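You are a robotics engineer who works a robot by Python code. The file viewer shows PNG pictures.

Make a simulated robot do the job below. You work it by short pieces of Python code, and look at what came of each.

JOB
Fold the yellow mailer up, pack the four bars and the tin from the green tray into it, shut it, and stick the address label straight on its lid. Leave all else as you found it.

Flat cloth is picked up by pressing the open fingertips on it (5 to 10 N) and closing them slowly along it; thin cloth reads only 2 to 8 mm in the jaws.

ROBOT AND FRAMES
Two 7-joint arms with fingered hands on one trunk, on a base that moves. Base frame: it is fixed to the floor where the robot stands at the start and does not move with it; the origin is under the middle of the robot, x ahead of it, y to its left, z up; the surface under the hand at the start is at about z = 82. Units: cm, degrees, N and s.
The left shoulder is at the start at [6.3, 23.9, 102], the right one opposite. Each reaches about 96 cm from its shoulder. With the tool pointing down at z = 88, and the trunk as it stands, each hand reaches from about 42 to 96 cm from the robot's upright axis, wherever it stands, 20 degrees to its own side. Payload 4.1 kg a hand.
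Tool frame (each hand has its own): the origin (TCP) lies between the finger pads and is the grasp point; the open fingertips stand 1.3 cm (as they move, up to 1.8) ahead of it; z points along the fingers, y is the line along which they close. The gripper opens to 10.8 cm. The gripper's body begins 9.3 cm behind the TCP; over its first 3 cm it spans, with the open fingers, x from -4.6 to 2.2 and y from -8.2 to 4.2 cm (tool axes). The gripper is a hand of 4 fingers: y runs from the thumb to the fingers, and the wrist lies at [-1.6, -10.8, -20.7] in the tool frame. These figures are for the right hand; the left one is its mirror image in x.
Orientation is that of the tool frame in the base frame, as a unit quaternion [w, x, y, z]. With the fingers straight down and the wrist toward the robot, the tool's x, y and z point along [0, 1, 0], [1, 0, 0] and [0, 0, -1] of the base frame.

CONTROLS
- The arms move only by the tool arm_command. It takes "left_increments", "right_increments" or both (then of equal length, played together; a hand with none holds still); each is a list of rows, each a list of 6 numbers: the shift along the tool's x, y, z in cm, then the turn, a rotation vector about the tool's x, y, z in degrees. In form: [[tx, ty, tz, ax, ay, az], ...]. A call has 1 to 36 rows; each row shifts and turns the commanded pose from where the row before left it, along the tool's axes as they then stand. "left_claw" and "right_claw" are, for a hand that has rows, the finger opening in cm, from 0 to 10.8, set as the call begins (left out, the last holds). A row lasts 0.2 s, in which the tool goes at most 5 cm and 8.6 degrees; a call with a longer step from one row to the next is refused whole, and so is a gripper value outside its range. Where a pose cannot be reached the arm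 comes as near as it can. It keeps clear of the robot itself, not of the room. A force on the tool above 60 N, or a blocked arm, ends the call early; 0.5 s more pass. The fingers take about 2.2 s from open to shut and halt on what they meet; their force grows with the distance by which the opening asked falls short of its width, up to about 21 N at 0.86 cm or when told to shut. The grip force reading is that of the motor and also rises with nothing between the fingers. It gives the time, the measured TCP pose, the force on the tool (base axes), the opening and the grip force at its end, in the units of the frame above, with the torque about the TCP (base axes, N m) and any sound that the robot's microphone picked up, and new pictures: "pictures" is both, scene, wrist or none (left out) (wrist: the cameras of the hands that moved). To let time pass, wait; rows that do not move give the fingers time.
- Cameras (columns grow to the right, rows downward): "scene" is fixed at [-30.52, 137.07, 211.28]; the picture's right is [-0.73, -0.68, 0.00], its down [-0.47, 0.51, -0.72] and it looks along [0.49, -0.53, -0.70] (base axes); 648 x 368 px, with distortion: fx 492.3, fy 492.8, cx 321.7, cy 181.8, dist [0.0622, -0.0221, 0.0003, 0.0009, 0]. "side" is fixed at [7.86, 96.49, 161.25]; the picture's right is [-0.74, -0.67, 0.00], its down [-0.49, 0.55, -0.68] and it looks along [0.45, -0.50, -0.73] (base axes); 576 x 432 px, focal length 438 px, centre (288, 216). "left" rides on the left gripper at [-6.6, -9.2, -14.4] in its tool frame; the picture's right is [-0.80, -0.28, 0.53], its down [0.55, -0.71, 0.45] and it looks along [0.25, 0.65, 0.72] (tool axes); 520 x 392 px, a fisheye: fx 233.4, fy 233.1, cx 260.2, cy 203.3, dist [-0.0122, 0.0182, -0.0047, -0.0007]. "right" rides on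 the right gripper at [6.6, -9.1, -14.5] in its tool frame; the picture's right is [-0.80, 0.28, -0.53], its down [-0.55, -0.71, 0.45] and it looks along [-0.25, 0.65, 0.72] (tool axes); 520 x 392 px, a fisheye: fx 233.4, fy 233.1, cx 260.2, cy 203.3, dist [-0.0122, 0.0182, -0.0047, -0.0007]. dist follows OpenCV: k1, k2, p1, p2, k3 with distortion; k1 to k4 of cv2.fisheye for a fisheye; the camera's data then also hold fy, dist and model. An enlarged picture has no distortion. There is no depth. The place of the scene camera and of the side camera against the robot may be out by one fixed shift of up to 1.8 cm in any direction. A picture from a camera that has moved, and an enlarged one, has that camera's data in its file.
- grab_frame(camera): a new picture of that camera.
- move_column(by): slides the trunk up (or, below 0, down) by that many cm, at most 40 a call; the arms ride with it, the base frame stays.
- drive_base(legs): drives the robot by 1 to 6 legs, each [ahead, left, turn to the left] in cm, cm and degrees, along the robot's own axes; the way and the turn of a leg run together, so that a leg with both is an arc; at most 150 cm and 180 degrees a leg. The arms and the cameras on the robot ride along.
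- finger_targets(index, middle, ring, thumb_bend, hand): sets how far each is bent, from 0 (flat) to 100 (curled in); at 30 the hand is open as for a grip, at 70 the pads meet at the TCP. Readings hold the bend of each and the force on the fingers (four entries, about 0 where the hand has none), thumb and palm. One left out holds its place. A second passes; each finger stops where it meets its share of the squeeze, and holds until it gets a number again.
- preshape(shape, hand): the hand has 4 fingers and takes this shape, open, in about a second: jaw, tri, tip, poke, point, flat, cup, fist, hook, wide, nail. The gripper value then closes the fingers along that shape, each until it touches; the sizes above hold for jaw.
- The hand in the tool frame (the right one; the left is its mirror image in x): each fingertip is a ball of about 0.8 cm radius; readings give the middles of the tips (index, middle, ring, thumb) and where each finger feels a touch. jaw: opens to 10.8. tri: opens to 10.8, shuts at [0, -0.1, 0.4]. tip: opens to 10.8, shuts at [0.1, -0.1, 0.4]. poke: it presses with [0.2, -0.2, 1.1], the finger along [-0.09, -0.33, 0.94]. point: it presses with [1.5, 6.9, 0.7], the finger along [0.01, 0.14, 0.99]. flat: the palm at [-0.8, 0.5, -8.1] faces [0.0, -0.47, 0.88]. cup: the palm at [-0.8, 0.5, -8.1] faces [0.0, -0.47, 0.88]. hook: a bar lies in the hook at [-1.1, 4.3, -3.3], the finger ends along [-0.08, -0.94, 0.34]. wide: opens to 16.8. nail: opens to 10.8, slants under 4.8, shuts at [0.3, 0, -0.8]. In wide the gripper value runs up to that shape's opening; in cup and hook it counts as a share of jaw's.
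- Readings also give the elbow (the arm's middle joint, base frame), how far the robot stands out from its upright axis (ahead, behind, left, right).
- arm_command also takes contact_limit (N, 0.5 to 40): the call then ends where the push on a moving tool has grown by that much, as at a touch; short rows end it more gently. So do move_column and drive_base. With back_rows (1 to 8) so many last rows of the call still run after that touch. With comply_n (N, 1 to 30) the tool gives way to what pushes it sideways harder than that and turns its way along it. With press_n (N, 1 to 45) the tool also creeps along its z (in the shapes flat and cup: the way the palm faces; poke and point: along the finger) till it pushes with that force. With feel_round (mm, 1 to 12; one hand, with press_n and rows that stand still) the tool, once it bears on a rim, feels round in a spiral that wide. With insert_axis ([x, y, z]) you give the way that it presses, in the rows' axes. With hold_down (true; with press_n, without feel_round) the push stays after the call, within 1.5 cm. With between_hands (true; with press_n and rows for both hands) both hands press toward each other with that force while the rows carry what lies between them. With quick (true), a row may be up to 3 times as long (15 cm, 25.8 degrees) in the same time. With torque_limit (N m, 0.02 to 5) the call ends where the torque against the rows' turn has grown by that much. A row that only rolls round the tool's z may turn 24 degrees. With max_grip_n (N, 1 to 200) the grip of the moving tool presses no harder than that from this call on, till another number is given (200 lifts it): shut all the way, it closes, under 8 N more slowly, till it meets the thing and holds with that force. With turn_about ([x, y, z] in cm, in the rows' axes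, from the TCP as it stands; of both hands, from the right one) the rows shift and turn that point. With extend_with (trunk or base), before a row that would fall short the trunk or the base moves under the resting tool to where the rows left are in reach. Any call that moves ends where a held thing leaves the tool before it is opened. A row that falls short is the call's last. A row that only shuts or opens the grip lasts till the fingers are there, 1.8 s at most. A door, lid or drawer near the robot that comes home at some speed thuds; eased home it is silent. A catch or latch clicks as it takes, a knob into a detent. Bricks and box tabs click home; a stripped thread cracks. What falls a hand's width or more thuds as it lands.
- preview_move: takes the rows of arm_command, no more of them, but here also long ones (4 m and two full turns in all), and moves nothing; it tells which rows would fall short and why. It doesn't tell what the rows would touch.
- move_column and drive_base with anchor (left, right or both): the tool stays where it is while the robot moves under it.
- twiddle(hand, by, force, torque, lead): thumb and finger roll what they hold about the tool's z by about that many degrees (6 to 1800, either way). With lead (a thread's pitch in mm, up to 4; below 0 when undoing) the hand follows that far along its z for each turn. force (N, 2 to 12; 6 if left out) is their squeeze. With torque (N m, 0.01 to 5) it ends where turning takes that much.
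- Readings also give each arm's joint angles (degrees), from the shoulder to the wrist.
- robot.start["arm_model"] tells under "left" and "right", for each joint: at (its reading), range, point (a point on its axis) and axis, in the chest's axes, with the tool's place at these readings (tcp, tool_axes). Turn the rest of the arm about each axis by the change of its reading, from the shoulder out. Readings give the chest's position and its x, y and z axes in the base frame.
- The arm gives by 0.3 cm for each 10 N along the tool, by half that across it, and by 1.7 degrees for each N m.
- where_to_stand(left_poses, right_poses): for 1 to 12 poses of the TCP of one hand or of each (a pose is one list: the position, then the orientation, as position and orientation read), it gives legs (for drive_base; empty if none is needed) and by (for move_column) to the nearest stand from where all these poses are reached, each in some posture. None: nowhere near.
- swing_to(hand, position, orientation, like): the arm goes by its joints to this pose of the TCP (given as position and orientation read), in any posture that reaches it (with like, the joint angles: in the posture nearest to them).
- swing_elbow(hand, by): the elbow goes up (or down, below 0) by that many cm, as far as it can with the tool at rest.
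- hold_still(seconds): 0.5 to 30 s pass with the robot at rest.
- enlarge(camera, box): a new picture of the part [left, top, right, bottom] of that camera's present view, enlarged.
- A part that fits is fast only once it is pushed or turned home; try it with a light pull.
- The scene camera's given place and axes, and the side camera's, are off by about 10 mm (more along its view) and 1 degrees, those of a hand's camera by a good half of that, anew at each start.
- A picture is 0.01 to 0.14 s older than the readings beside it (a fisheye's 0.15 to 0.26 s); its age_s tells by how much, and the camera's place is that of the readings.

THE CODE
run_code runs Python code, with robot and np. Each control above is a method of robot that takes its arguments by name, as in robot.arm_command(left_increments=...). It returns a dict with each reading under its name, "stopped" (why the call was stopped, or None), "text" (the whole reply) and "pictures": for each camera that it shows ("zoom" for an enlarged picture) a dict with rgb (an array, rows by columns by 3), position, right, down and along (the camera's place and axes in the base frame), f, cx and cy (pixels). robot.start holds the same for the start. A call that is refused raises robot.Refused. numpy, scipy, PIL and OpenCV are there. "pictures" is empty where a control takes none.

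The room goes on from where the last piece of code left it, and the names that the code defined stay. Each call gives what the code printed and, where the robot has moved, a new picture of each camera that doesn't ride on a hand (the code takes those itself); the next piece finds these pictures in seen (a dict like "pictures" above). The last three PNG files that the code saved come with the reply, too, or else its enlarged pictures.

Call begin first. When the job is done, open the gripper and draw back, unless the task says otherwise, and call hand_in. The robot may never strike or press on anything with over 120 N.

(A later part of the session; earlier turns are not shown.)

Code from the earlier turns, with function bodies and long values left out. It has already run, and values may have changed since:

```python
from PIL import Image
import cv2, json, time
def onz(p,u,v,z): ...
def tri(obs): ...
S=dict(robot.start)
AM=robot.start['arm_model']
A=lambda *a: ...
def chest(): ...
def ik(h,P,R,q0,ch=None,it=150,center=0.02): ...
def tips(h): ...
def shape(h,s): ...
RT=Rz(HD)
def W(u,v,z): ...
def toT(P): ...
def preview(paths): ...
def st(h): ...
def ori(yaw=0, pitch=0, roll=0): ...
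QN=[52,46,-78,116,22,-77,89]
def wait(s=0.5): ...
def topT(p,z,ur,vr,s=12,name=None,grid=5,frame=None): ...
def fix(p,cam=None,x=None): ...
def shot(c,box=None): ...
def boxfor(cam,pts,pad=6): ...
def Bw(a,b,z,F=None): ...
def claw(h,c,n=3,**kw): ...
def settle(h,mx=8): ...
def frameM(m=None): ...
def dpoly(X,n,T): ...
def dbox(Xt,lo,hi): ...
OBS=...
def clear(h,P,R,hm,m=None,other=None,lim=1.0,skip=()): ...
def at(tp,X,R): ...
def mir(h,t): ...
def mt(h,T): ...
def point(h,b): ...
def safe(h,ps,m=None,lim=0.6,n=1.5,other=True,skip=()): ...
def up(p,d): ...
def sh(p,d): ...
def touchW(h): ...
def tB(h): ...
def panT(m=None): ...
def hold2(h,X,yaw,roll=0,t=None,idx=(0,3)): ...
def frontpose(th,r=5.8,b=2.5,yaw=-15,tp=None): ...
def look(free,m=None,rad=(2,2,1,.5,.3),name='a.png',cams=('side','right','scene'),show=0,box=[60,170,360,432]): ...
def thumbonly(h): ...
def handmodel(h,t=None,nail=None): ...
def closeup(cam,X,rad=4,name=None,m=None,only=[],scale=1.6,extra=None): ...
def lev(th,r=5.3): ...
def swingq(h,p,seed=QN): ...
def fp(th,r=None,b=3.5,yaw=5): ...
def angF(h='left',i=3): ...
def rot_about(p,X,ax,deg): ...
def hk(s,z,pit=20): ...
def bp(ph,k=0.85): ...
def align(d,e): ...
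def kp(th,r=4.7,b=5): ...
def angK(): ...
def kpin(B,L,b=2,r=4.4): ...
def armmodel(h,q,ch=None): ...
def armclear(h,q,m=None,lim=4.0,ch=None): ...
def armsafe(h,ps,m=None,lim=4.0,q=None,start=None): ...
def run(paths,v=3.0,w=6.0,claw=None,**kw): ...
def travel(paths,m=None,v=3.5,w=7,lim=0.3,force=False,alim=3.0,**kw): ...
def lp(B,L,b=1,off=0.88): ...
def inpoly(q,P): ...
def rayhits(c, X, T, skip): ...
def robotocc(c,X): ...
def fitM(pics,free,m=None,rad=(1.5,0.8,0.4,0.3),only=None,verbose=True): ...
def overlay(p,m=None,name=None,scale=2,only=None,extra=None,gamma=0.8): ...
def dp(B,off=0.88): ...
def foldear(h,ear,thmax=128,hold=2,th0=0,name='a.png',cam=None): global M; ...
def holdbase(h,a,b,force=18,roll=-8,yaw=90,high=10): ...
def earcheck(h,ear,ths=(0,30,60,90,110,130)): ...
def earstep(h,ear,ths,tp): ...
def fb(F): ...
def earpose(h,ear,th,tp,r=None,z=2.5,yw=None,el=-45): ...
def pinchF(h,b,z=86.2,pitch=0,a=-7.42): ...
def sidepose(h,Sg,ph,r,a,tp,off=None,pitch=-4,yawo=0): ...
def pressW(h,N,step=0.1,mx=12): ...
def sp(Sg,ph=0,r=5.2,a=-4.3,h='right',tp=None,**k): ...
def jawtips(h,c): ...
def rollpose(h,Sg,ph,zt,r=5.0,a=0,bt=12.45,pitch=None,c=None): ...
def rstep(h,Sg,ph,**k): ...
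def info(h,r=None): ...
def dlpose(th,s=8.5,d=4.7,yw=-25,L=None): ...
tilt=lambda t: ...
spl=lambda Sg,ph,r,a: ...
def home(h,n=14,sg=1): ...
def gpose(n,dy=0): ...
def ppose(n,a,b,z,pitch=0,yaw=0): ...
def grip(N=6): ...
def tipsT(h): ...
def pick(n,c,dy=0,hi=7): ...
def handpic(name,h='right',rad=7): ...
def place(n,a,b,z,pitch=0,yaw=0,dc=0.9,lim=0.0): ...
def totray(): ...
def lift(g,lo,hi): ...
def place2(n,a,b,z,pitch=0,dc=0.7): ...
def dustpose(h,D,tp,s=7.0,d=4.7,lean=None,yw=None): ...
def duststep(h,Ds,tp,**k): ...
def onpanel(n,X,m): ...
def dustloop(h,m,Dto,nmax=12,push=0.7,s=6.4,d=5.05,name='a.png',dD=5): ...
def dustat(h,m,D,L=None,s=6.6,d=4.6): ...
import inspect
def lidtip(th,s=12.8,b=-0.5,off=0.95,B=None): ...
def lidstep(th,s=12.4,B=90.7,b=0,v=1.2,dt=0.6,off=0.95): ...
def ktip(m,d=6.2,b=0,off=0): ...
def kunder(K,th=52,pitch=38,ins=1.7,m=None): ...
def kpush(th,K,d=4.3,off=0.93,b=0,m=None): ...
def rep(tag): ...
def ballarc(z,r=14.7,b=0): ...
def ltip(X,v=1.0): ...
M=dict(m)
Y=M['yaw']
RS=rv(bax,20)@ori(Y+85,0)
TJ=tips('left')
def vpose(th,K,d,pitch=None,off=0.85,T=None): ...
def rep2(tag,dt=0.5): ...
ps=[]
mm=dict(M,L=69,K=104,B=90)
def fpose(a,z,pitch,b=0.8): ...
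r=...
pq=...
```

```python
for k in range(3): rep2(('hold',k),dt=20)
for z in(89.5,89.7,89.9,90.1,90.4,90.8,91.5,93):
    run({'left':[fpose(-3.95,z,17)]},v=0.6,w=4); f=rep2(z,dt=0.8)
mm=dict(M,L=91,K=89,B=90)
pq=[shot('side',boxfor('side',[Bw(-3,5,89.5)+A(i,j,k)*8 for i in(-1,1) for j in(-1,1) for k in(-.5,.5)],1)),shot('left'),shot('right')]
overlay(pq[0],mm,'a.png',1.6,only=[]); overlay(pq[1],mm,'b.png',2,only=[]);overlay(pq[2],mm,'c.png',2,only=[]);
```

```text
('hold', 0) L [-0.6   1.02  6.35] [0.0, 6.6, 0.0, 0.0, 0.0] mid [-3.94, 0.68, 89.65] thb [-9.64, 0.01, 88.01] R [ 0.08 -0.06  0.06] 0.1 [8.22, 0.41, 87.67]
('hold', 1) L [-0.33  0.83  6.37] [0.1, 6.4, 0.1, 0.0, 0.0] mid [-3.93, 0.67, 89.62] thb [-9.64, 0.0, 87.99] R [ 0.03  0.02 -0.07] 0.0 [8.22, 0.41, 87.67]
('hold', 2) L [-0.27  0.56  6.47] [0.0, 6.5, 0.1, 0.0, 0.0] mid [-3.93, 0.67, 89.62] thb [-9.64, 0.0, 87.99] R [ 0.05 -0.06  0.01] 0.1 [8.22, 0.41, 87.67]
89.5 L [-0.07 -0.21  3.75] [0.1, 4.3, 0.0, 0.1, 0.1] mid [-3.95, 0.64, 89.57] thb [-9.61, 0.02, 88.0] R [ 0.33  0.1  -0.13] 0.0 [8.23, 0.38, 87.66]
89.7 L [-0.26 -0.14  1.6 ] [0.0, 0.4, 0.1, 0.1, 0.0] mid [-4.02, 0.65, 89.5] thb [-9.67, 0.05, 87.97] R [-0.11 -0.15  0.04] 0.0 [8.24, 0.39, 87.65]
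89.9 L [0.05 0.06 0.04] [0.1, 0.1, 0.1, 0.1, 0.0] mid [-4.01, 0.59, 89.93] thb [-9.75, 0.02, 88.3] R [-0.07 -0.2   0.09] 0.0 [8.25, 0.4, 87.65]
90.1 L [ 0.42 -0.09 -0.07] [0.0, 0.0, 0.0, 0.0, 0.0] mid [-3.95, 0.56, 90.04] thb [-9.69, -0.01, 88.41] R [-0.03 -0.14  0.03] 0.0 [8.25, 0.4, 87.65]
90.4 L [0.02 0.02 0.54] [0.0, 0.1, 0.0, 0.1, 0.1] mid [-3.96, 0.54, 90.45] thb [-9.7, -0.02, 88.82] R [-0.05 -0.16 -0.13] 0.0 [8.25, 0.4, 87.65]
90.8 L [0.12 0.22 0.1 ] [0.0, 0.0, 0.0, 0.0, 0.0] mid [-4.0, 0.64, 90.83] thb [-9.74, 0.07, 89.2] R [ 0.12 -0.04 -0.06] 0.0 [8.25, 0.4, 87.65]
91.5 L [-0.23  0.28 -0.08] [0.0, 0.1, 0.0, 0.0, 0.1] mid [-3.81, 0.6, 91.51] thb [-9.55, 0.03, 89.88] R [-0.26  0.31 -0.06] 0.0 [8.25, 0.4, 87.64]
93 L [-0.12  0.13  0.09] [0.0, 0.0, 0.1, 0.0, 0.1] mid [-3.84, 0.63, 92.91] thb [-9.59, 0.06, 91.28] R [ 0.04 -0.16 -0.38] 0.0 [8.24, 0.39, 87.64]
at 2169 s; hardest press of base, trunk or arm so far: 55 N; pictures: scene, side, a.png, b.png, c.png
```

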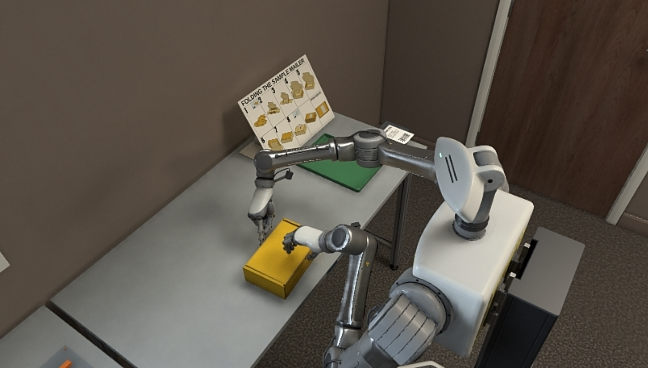

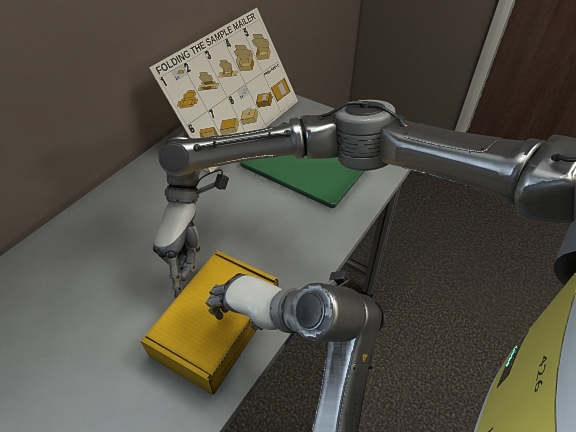

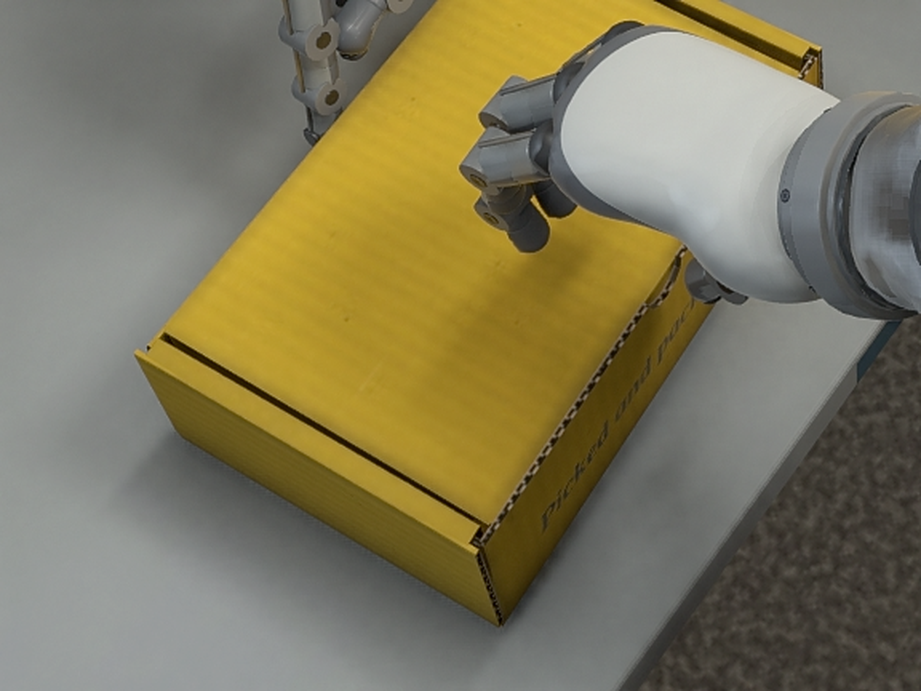

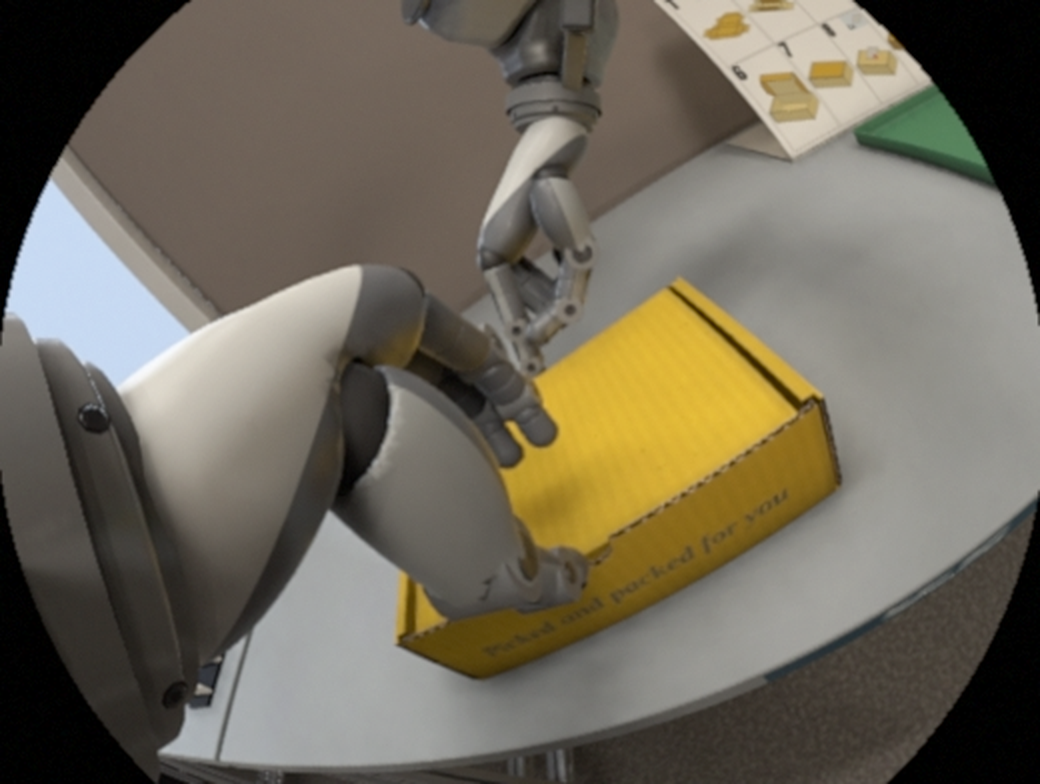

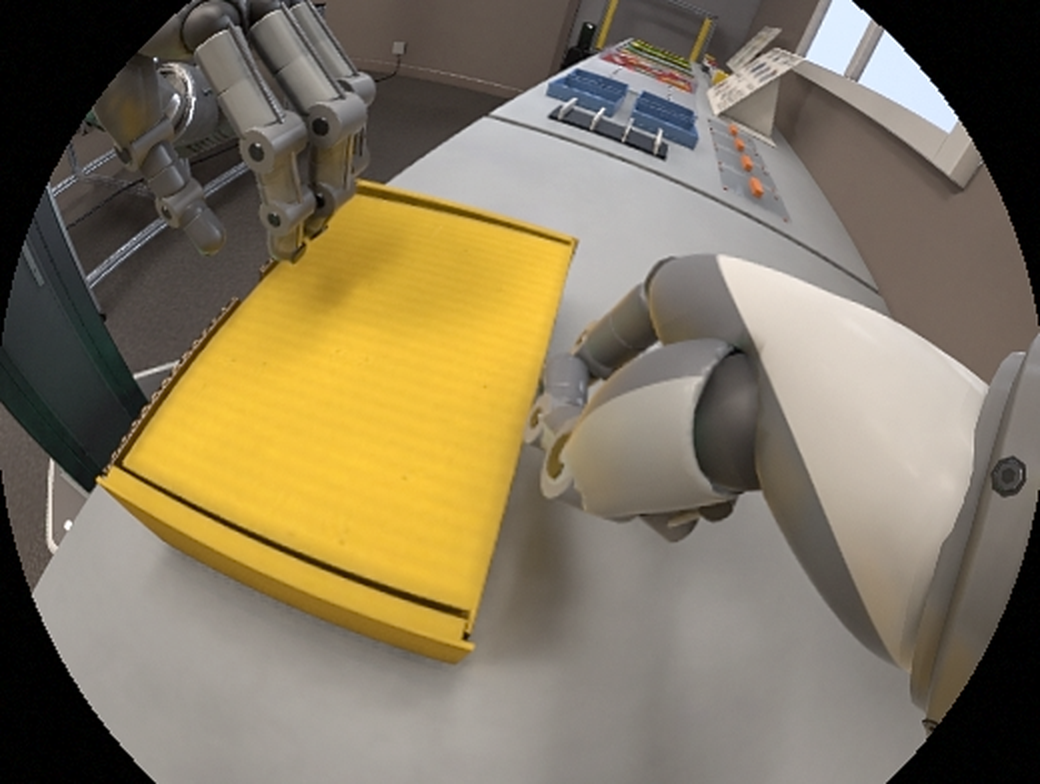

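```python
MC=dict(M,L=91.5,K=89,B=90,DL=88,DR=92)
BOXL=boxfor('side',[Bw(-6,9.5,89.2)+A(i,j,k)*2.5 for i in(-1,1) for j in(-1,1) for k in(-.5,.5)],1)
c0=shot('side',BOXL)
t=tips('right')[0]
travel({'right':[at(t,Bw(10.3,0,88),RS),at(t,Bw(10.3,0,96),RS),at(t,Bw(6,-18,102),ori(Y+50,0))]},MC,v=3,lim=-0.5)
travel({'left':[(Bw(-7,3,98),ori(Y,20)),(Bw(-6,22,99),ori(Y-25,15))]},MC,v=3)
wait(30); wait(30)
c1=shot('side',BOXL)
Image.fromarray(np.hstack([np.asarray(c0['rgb']),np.asarray(c1['rgb'])]).astype('uint8')).save('a.png')
m,pp=look(['u','v','yaw','L','F','B'],MC,name='b.png',cams=('side','left','right','scene'),rad=(.7,.5,.3,.3))
```

```text
{'u': 13.5, 'v': 3.0, 'yaw': 4.6, 'L': 92.4, 'F': 90.9, 'B': 89.1} n 1788 med 0.072
at 2237 s; hardest press of base, trunk or arm so far: 55 N; pictures: scene, side, a.png, b.png
```

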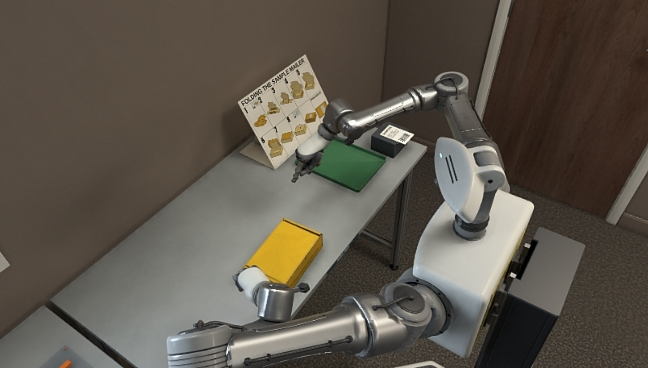

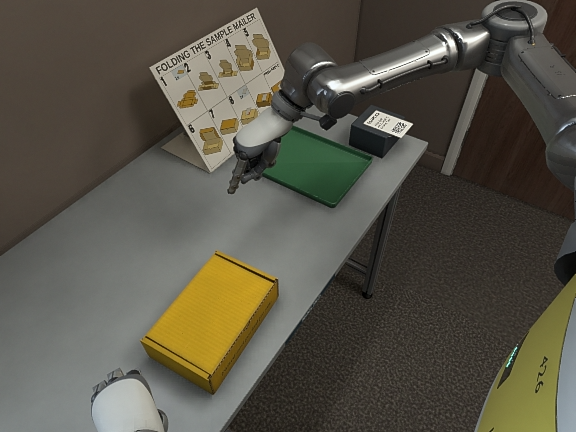

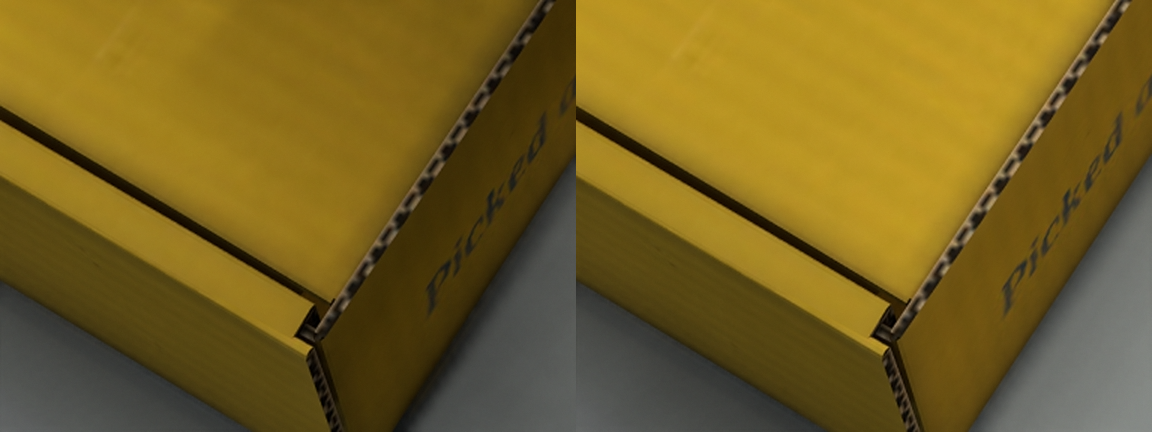

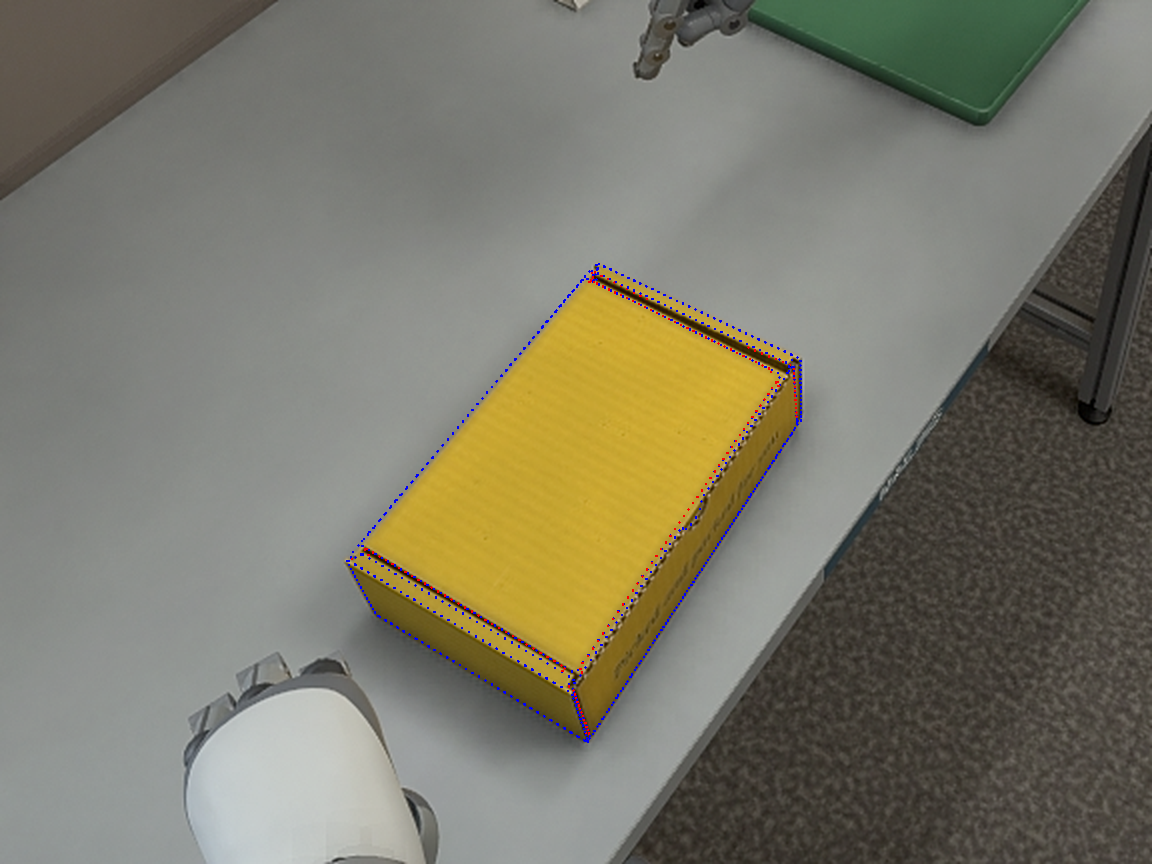

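```python
M=dict(m); BF=frameM(); Y=M['yaw']; MC=dict(M)
pS=shot('side',[335,90,431,162]); pC=shot('scene',[350,112,438,162])
overlay(pS,None,'a.png',1.8,only=[]); overlay(pC,None,'b.png',1.8,only=[])
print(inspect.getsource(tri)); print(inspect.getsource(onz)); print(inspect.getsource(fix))
print([k for k in S if not k.startswith(('left','right'))]); print(S.get('base'),S.get('chest'))
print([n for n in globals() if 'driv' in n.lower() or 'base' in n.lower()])
```

```text
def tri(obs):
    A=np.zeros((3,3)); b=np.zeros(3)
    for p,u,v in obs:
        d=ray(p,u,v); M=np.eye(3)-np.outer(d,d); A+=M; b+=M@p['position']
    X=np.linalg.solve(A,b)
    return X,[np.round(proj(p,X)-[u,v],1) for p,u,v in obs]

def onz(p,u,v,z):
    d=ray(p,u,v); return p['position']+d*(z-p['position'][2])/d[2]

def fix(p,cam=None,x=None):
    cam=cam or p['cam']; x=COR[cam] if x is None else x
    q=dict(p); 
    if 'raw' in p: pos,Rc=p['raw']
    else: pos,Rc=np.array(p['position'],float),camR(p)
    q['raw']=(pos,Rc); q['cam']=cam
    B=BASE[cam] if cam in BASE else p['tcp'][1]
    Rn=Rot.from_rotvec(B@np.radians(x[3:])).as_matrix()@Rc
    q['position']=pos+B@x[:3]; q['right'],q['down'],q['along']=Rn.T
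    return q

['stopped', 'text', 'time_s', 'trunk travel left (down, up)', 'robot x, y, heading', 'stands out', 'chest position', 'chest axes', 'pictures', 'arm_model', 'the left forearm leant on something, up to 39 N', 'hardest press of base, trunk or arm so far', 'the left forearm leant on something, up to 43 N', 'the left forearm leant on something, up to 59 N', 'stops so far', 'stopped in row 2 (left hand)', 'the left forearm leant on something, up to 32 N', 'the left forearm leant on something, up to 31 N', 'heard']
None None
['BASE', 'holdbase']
at 2237 s; hardest press of base, trunk or arm so far: 55 N; pictures: a.png, b.png
```

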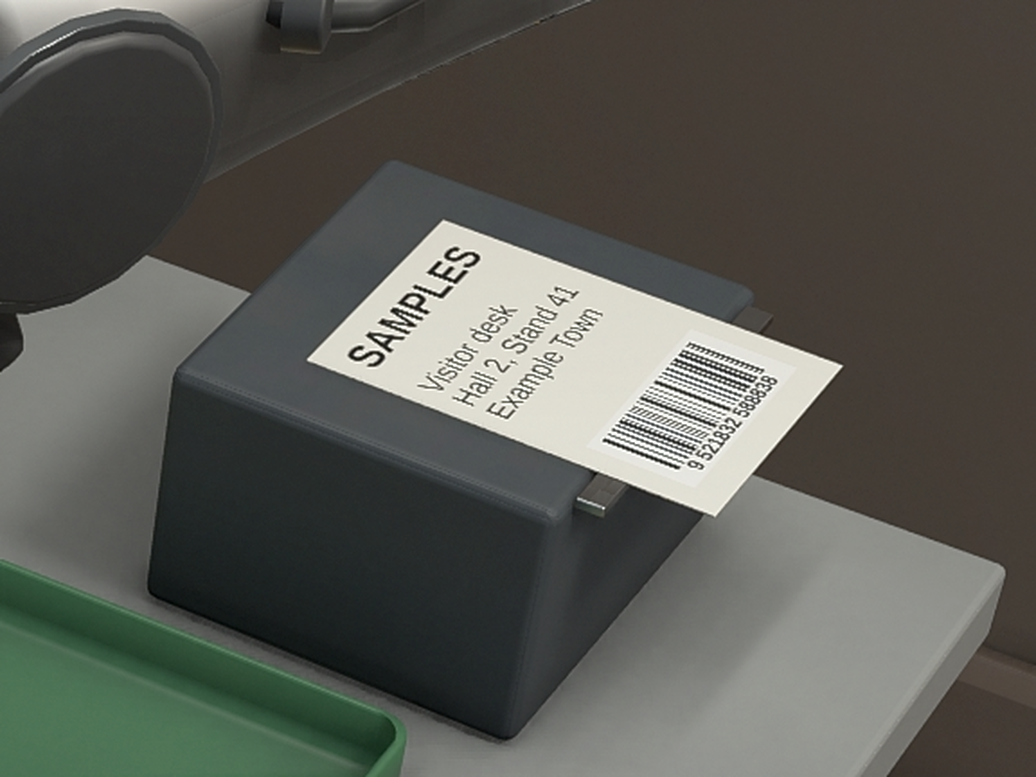

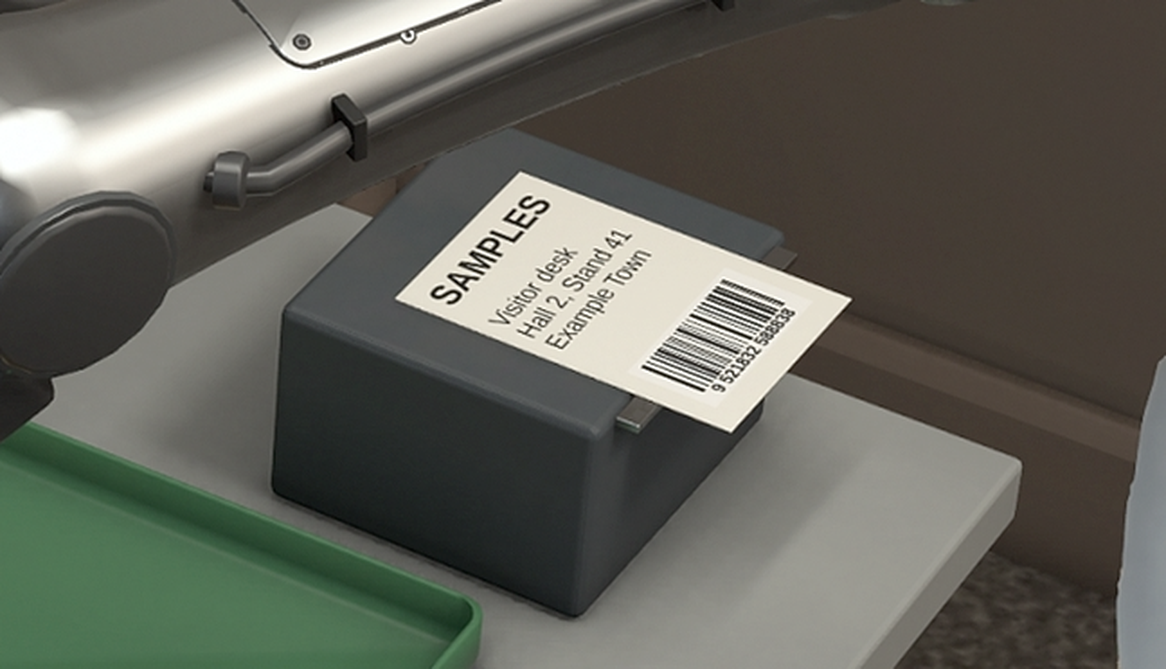

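```python
def px(p,u,v,s=1.8): return (p,(u+.5)/s-.5,(v+.5)/s-.5)
cS=[(307,359),(443,220),(843,364),(717,516)]; cC=[(395,299),(519,171),(853,299),(732,433)]
for a,b in zip(cS,cC):
    X,e=tri([px(pS,*a),px(pC,*b)]); print(np.round(toT(X),2),e)
for a,b in[((148,592),(272,490)),((512,742),(580,617))]:
    print('bottom',np.round(toT(onz(*px(pS,*a),82.05)),2),np.round(toT(onz(*px(pC,*b),82.05)),2))
for z in(89,90,91):
    L_=np.array([toT(onz(*px(pS,*a),z)) for a in cS]); print(z,np.round(L_[:,:2],2).tolist(),np.round([np.linalg.norm(L_[i]-L_[(i+1)%4]) for i in range(4)],2))
    print('   top corners',[np.round(toT(onz(*px(pS,*a),z))[:2],1).tolist() for a in[(175,373),(393,160),(755,293),(555,515),(578,497),(605,510)]])
print(S['robot x, y, heading'],S['chest position'],S['trunk travel left (down, up)'],S['stands out'])
print(toT(A(*S['robot x, y, heading'][:2],0)))
```

```text
[ 16.3  -64.47  89.66] [array([0.5, 0.8]), array([-0.5, -0.4])]
[ 16.23 -72.17  89.54] [array([0.2, 0.3]), array([-0.2, -0. ])]
[  4.9  -72.28  89.38] [array([0.4, 1.1]), array([-0.4, -0.6])]
[  4.96 -64.47  89.53] [array([0.2, 0.7]), array([-0.2, -0.3])]
bottom [ 19.12 -62.75  82.05] [ 19.08 -62.74  82.05]
bottom [  8.32 -62.56  82.05] [  8.3  -62.64  82.05]
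89 [[16.7, -65.37], [16.53, -72.96], [5.09, -72.88], [5.19, -65.2]] [ 7.59 11.45  7.68 11.51]
   top corners [[19.2, -62.9], [18.9, -74.8], [8.2, -74.5], [8.6, -63.0], [8.4, -64.0], [7.6, -63.9]]
90 [[16.17, -64.06], [16.0, -71.54], [4.71, -71.47], [4.81, -63.89]] [ 7.49 11.29  7.58 11.35]
   top corners [[18.7, -61.7], [18.3, -73.3], [7.8, -73.1], [8.1, -61.7], [8.0, -62.7], [7.2, -62.6]]
91 [[15.63, -62.75], [15.47, -70.13], [4.34, -70.06], [4.44, -62.58]] [ 7.38 11.13  7.47 11.2 ]
   top corners [[18.1, -60.4], [17.8, -71.9], [7.4, -71.6], [7.7, -60.4], [7.6, -61.4], [6.8, -61.3]]
[-11.4, 66.25, 8.4] [-11.06, 66.4, 123.84] [-74.5, 19.5] [68.5, 28.9, 62.3, 61.8]
[-44.98044185   2.6138766    0.        ]
at 2237 s; hardest press of base, trunk or arm so far: 55 N; pictures: none, as the robot has not moved
```

```python
print(AM['right']['range'], QN)
OBS['printer']=((7.3,-75,80),(19.3,-62.4,89.2))
print(S['chest axes'])
```

```text
[[-66.0, 170.0], [-23.0, 147.0], [-147.0, 147.0], [2.0, 144.0], [-164.0, 164.0], [-115.0, 115.0], [-172.0, 172.0]] [52, 46, -78, 116, 22, -77, 89]
[[0.9894, 0.1454, -0.0037], [-0.1454, 0.9894, 0.0], [0.0037, 0.0006, 1.0]]
at 2237 s; hardest press of base, trunk or arm so far: 55 N; pictures: none, as the robot has not moved
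```

```python
c0_,C0_=chest()
def chs(u,v,z,yaw=0): return (W(u,v,z)+(c0_-A(*S['robot x, y, heading'][:2],c0_[2])), C0_)
import itertools
seeds=[np.array(S['right_joint angles']),np.array(QN,float),A(0,10,40,100,0,-30,0) if False else np.array([0,15,50,105,70,-60,-80.]),np.array([10,20,0,90,0,-40,0.]),np.array([20,30,-30,100,20,-60,60.])]
for pitch in(70,80,90):
  P=W(6.0,-68.8,89.4); R=ori(-0.8,pitch)
  for u,v,z in[(-45,2.6,124),(-52,-20,124),(-52,-35,124),(-52,-35,110),(-58,-35,110),(-58,-45,110),(-58,-35,100)]:
    ch=chs(u,v,z); best=[]
    for sd in seeds:
        q,e,a_,mg=ik('right',P,R,sd,ch)
        if e<0.1 and a_<0.5:
            cl=armclear('right',q,False,12,ch); best.append((round(mg),np.round(q).astype(int).tolist(),min([x for k,x in cl.items()] or [12])))
    best.sort(reverse=True); print(pitch,(u,v,z),best[:2])
  print('  hand',clear('right',P,R,handmodel('right',jawtips('right',2.5)),False,None,3),clear('right',P,R,handmodel('right',jawtips('right',0.1)),False,None,3))
```

```text
70 (-45, 2.6, 124) [(57, [-9, 42, 12, 62, 6, 48, 40], 11.1), (54, [-12, 65, -24, 73, 61, 57, 10], 12)]
70 (-52, -20, 124) [(45, [-12, 26, 3, 99, 22, 19, 5], 12), (42, [-9, 19, 10, 93, -5, 22, 27], 11.5)]
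70 (-52, -35, 124) [(29, [10, 60, -56, 95, -88, -65, 143], 11.3), (29, [-12, 6, -1, 108, 7, 11, -1], 12)]
70 (-52, -35, 110) [(28, [6, 68, -43, 116, -74, -57, 127], 10.9), (26, [-8, 14, 1, 118, -50, -5, 64], 10.5)]
70 (-58, -35, 110) [(36, [12, 63, -40, 108, -73, -50, 127], 10.9), (35, [0, 14, 2, 109, -49, -5, 63], 10.6)]
70 (-58, -45, 110) [(34, [2, 13, -10, 110, -74, -15, 82], 10.4), (34, [1, 13, -10, 110, -73, -15, 82], 10.4)]
70 (-58, -35, 100) [(26, [15, 68, -34, 118, -56, -50, 114], 10.6), (24, [6, 35, -8, 120, -39, -28, 69], 10.5)]
  hand {'printer:mid': 2.9, 'printer:thbtip': 0.9, 'printer:ringtip': 1.5, 'printer:idx': 2.6, 'printer:midtip': 1.2, 'printer:idxtip': 1.2} {'printer:thb': 2.7, 'printer:mid': 2.1, 'printer:ring': 2.4, 'printer:thbtip': 0.5, 'printer:ringtip': 0.7, 'printer:idx': 1.9, 'printer:midtip': 0.3, 'printer:idxtip': 0.2}
80 (-45, 2.6, 124) [(53, [-7, 49, -6, 58, 34, 62, 24], 10.2), (49, [-3, 38, 15, 51, 4, 62, 38], 9.5)]
80 (-52, -20, 124) [(48, [-9, 25, 2, 90, 20, 35, 5], 11.3), (42, [-7, 19, 9, 87, 4, 36, 18], 10.6)]
80 (-52, -35, 124) [(32, [-11, 9, -4, 101, 15, 27, -7], 11.7), (25, [-10, 2, 2, 98, -4, 29, 8], 11.1)]
80 (-52, -35, 110) [(35, [10, 66, -47, 109, -85, -65, 136], 9.4), (25, [-7, 2, 7, 115, -31, 11, 37], 9.6)]
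80 (-58, -35, 110) [(34, [16, 63, -47, 101, -84, -61, 138], 9.5), (28, [0, 5, 4, 113, 3, 4, 3], 11.4)]
80 (-58, -45, 110) [(40, [21, 51, -52, 104, -82, -63, 123], 8.9), (15, [0, -8, -2, 113, -9, 4, 0], 11.6)]
80 (-58, -35, 100) [(32, [16, 66, -37, 112, -72, -54, 127], 9.0), (30, [5, 15, 4, 114, -51, -6, 65], 8.5)]
  hand {'printer:thb': 2.7, 'printer:thbtip': 0.6, 'printer:ringtip': 1.7, 'printer:idx': 2.7, 'printer:midtip': 1.4, 'printer:idxtip': 1.4} {'printer:thb': 2.5, 'printer:mid': 2.2, 'printer:ring': 2.5, 'printer:thbtip': 0.4, 'printer:ringtip': 0.8, 'printer:idx': 2.0, 'printer:midtip': 0.4, 'printer:idxtip': 0.4}
90 (-45, 2.6, 124) [(37, [2, 44, -7, 42, 32, 78, 27], 8.0), (35, [5, 38, 11, 37, 11, 78, 35], 7.5)]
90 (-52, -20, 124) [(46, [-5, 23, 0, 80, 19, 51, 6], 9.5), (44, [-4, 21, 4, 79, 13, 51, 10], 9.2)]
90 (-52, -35, 124) [(34, [-8, 11, -7, 93, 17, 44, -9], 10.1), (29, [-8, 6, -1, 90, 6, 44, 0], 10.0)]
90 (-52, -35, 110) [(29, [13, 64, -51, 102, -94, -74, 143], 7.5), (29, [-8, 6, 1, 115, 9, 20, -3], 10.1)]
90 (-58, -35, 110) [(30, [0, 7, 2, 107, 12, 19, -5], 10.1), (26, [20, 60, -53, 94, -92, -71, 146], 7.7)]
90 (-58, -45, 110) [(40, [23, 50, -55, 96, -92, -70, 132], 6.8), (20, [0, -3, -6, 110, 13, 17, -19], 10.1)]
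90 (-58, -35, 100) [(35, [20, 66, -43, 106, -84, -63, 137], 7.1), (27, [6, 5, 6, 117, -1, 4, 7], 9.5)]
  hand {'table:thb': 2.3, 'printer:thb': 2.3, 'printer:thbtip': 0.2, 'printer:ringtip': 1.9, 'printer:idx': 2.9, 'printer:midtip': 1.6, 'printer:idxtip': 1.6} {'printer:thb': 2.3, 'printer:mid': 2.4, 'printer:ring': 2.6, 'printer:thbtip': 0.2, 'printer:ringtip': 1.0, 'printer:idx': 2.1, 'printer:midtip': 0.6, 'printer:idxtip': 0.5}
at 2237 s; hardest press of base, trunk or arm so far: 55 N; pictures: none, as the robot has not moved
```

```python
shape('right','jaw'); claw('right',3.0,n=6); settle('right')
ps=[(W(14,-35,107),ori(30,5)),(W(10,-58,106),ori(5,10)),(W(10,-76,104),ori(0,5))]
print(preview({'right':ps})[:300]); print(safe('right',ps,M),armsafe('right',ps,M,6))
travel({'right':ps},M)
st('right')
LC=W(10.7,-68.7,89.3)
pR1=shot('right',boxfor('right',[LC+RT@A(i*9,j*7,0) for i in(-1,1) for j in(-1,1)],1)); overlay(pR1,None,'a.png',1.8,only=[])
p=shot('right'); overlay(p,None,'b.png',2,only=[]);
```

```text
every row is in reach
right fingertips at the last pose, as now bent (base frame): [[56.4, -2.6, 103.9], [56.6, -4.4, 103.9], [57.0, -6.1, 104.3], [52.0, -4.1, 103.6]]
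{} {}
right uvz [ 10.17 -76.1  104.04] err [ 0.17 -0.1   0.04] F [-0.2  0.6 -0.5] ff [0.0, 0.0, 0.0, 0.0, 0.1, 0.0] q [54, 101, -72, 69, 132, -39, -33]
at 2247 s; hardest press of base, trunk or arm so far: 55 N; pictures: scene, side, a.png, b.png
```

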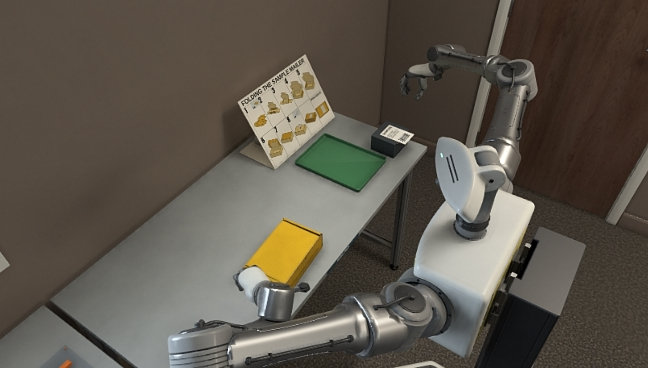

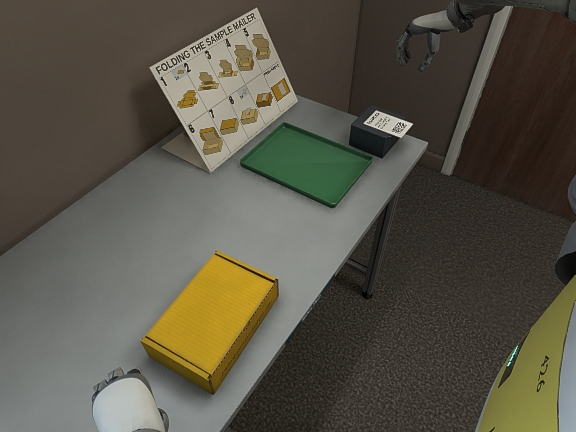

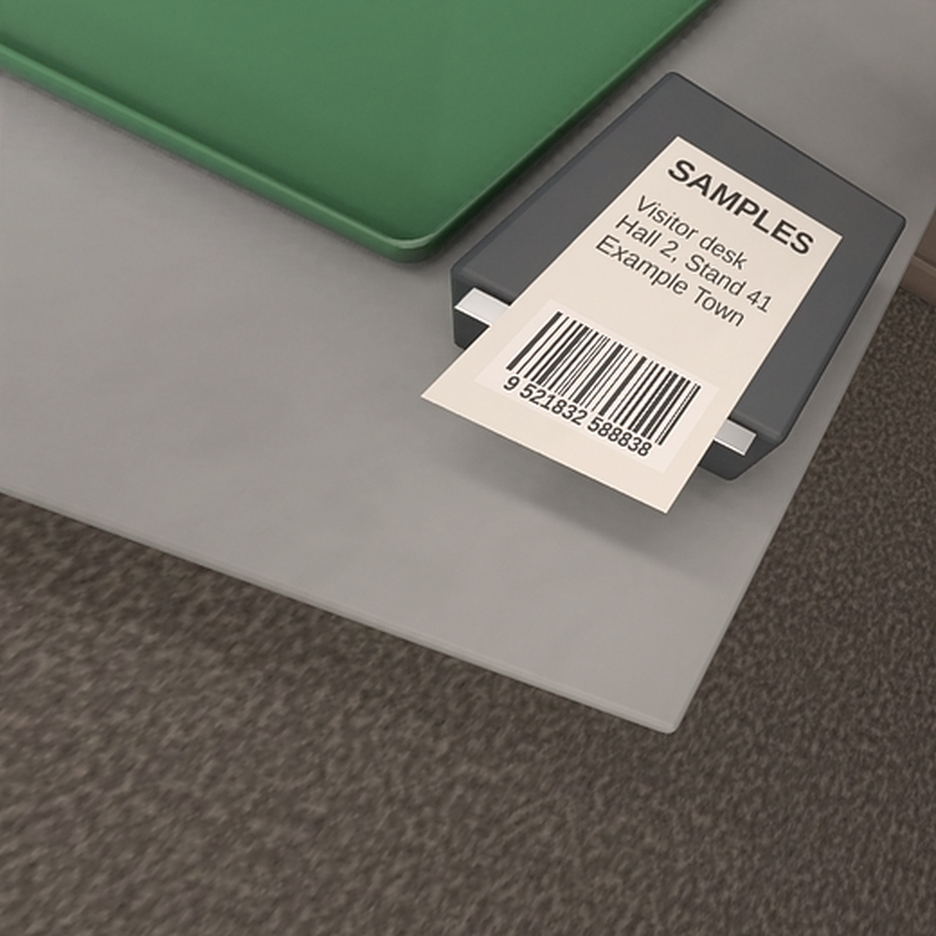

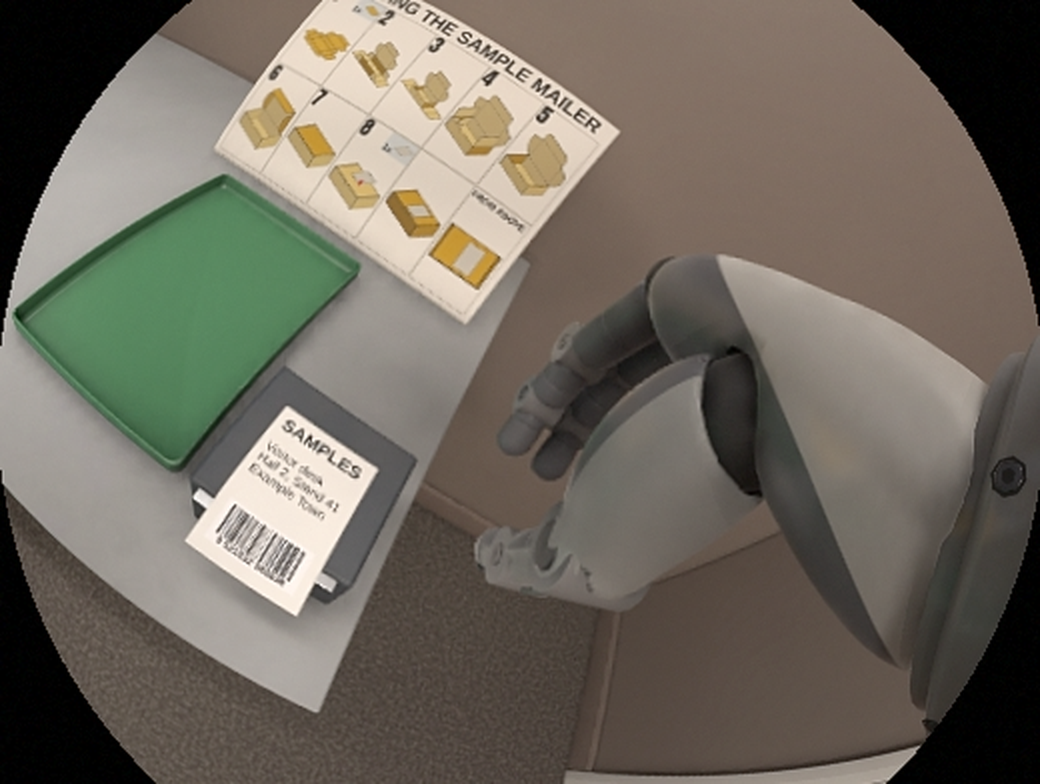

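```python
cR=[(677,136),(841,236),(667,513),(421,397)]
LAB=[]
for a,b,c in zip(cS,cC,cR):
    X,e=tri([px(pS,*a),px(pR1,*c)]); LAB.append(X); print(np.round(toT(X),2),e)
LAB=np.array(LAB); print(np.round([np.linalg.norm(LAB[i]-LAB[(i+1)%4]) for i in range(4)],2))
X,e=tri([px(pS,605,510),px(pR1,455,307)]); print('bar',np.round(toT(X),2),e)
print('bar right',np.round(toT(onz(*px(pR1,742,455),X[2])),2))
p=shot('right',[160,70,270,165]); overlay(p,None,'a.png',2,only=[])
topT(pR1,LAB[:,2].mean(),(2,21),(-78,-60),40,'b.png',2);
```

```text
[ 16.52 -64.61  89.66] [array([-2.3, -2.4]), array([-1.5,  1.8])]
[ 16.38 -72.17  89.65] [array([-2.4, -2.5]), array([-1.4,  1.9])]
[  5.02 -72.07  89.58] [array([-3. , -1.2]), array([-1.4,  3. ])]
[  5.13 -64.44  89.6 ] [array([-3.3, -1.5]), array([-2.3,  3.2])]
[ 7.56 11.36  7.64 11.39]
bar [  7.61 -63.31  89.47] [array([-3.4, -1.9]), array([-2.3,  3. ])]
bar right [  7.55 -73.19  89.47]
at 2247 s; hardest press of base, trunk or arm so far: 55 N; pictures: a.png, b.png
```

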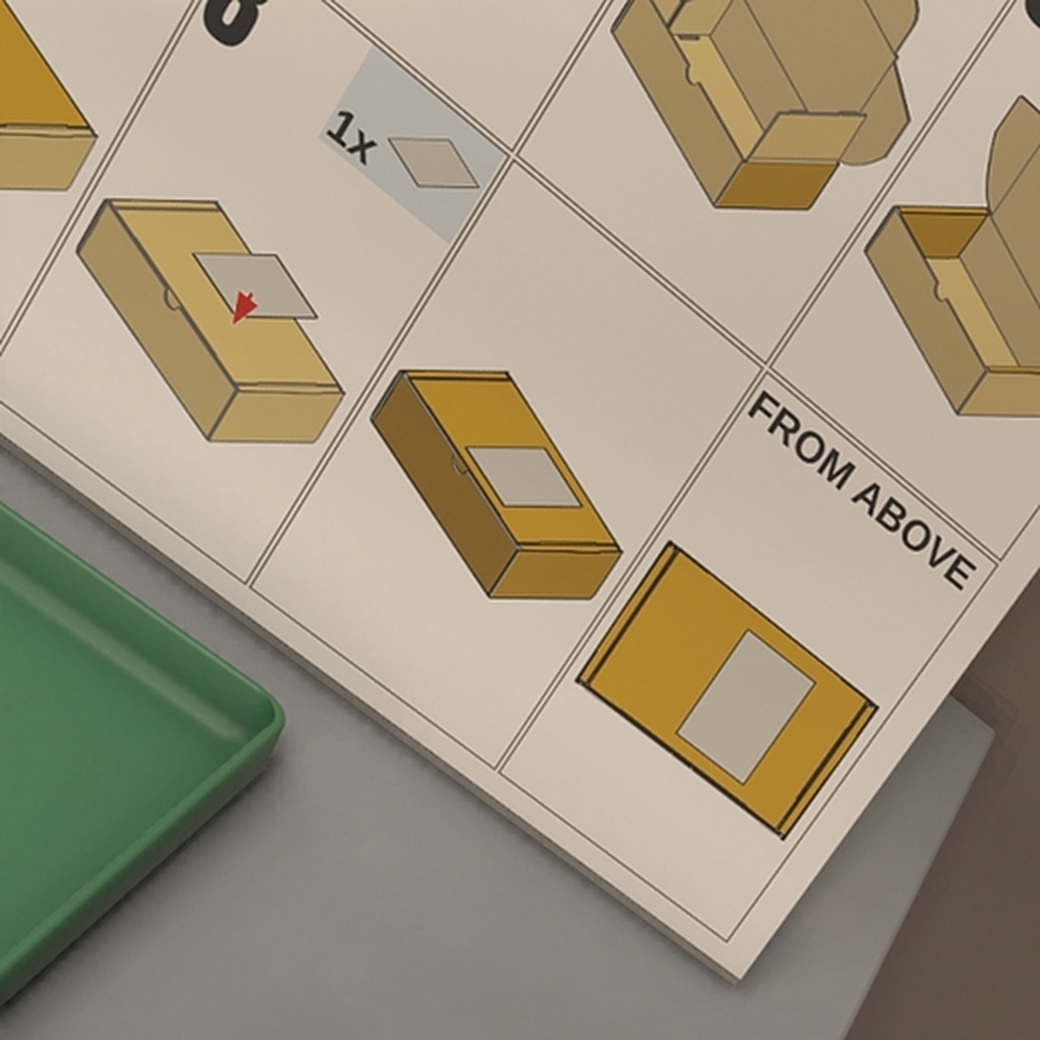

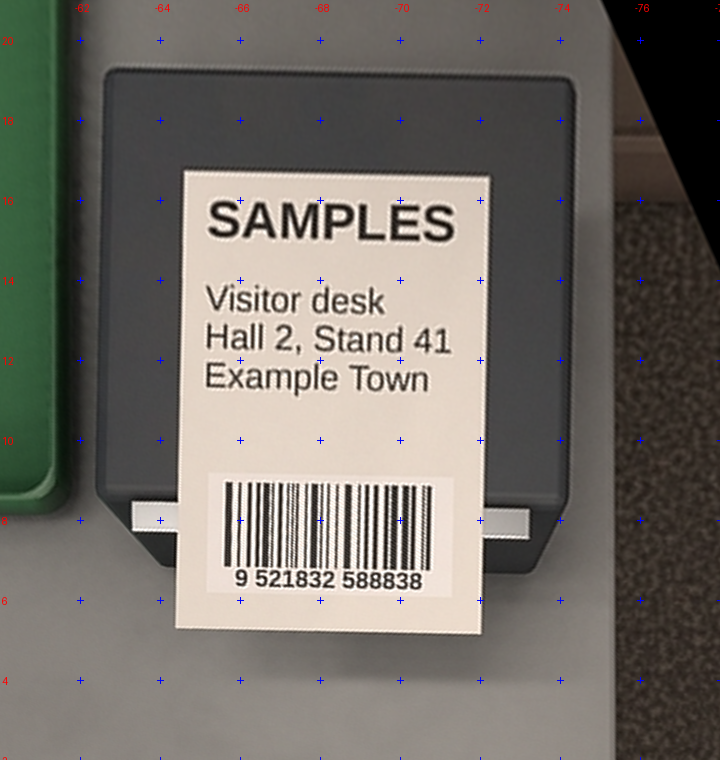

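```python
pB=shot('right',[205,102,257,152]); im=np.asarray(pB['rgb']).astype('uint8'); print(im.shape)
overlay(pB,None,'a.png',2,only=[])
from scipy import ndimage as ndi
hsv=cv2.cvtColor(im,cv2.COLOR_RGB2HSV).astype(int)
box=(hsv[...,1]>120)|(hsv[...,2]<110)
lab,n=ndi.label(ndi.binary_closing(box,iterations=2)); c=lab[im.shape[0]//2,im.shape[1]//3]
sz=ndi.sum(box,lab,range(1,n+1)); k=np.argmax(sz)+1; mk=ndi.binary_fill_holes(lab==k)
def quad(mask):
    cs,_=cv2.findContours(mask.astype('uint8'),cv2.RETR_EXTERNAL,cv2.CHAIN_APPROX_NONE); c=max(cs,key=len); h=cv2.convexHull(c)
    for e in np.arange(1,30,0.5):
        q=cv2.approxPolyDP(h,e,True)
        if len(q)==4: return q[:,0].astype('float32')
qb=quad(mk); inner=ndi.binary_opening(mk&~box,iterations=3); ql=quad(inner); print(qb,ql)
i=np.argmin(qb[:,1]); qb=np.roll(qb,-i,0)
if qb[1,0]<qb[3,0]: qb=qb[[0,3,2,1]]
H=cv2.getPerspectiveTransform(qb,np.array([[11.7,7.6],[-11.7,7.6],[-11.7,-7.6],[11.7,-7.6]],'float32'))
lb=cv2.perspectiveTransform(ql[None],H)[0]; print('label corners (b,a)',np.round(lb,2),'centre',lb.mean(0))
H2=np.array([[-35,0,450],[0,-35,300],[0,0,1]])@H
Image.fromarray(cv2.warpPerspective(im,H2,(900,600),flags=cv2.INTER_CUBIC)).save('b.png')
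```

```text
(520, 520, 3)
[[221. 123.]
 [444. 300.]
 [343. 441.]
 [121. 273.]] [[306. 219.]
 [374. 275.]
 [298. 380.]
 [230. 327.]]
label corners (b,a) [[ 1.66  5.71]
 [-5.64  5.56]
 [-5.49 -5.7 ]
 [ 1.78 -5.61]] centre [-1.9212894  -0.01086605]
at 2247 s; hardest press of base, trunk or arm so far: 55 N; pictures: a.png, b.png
```

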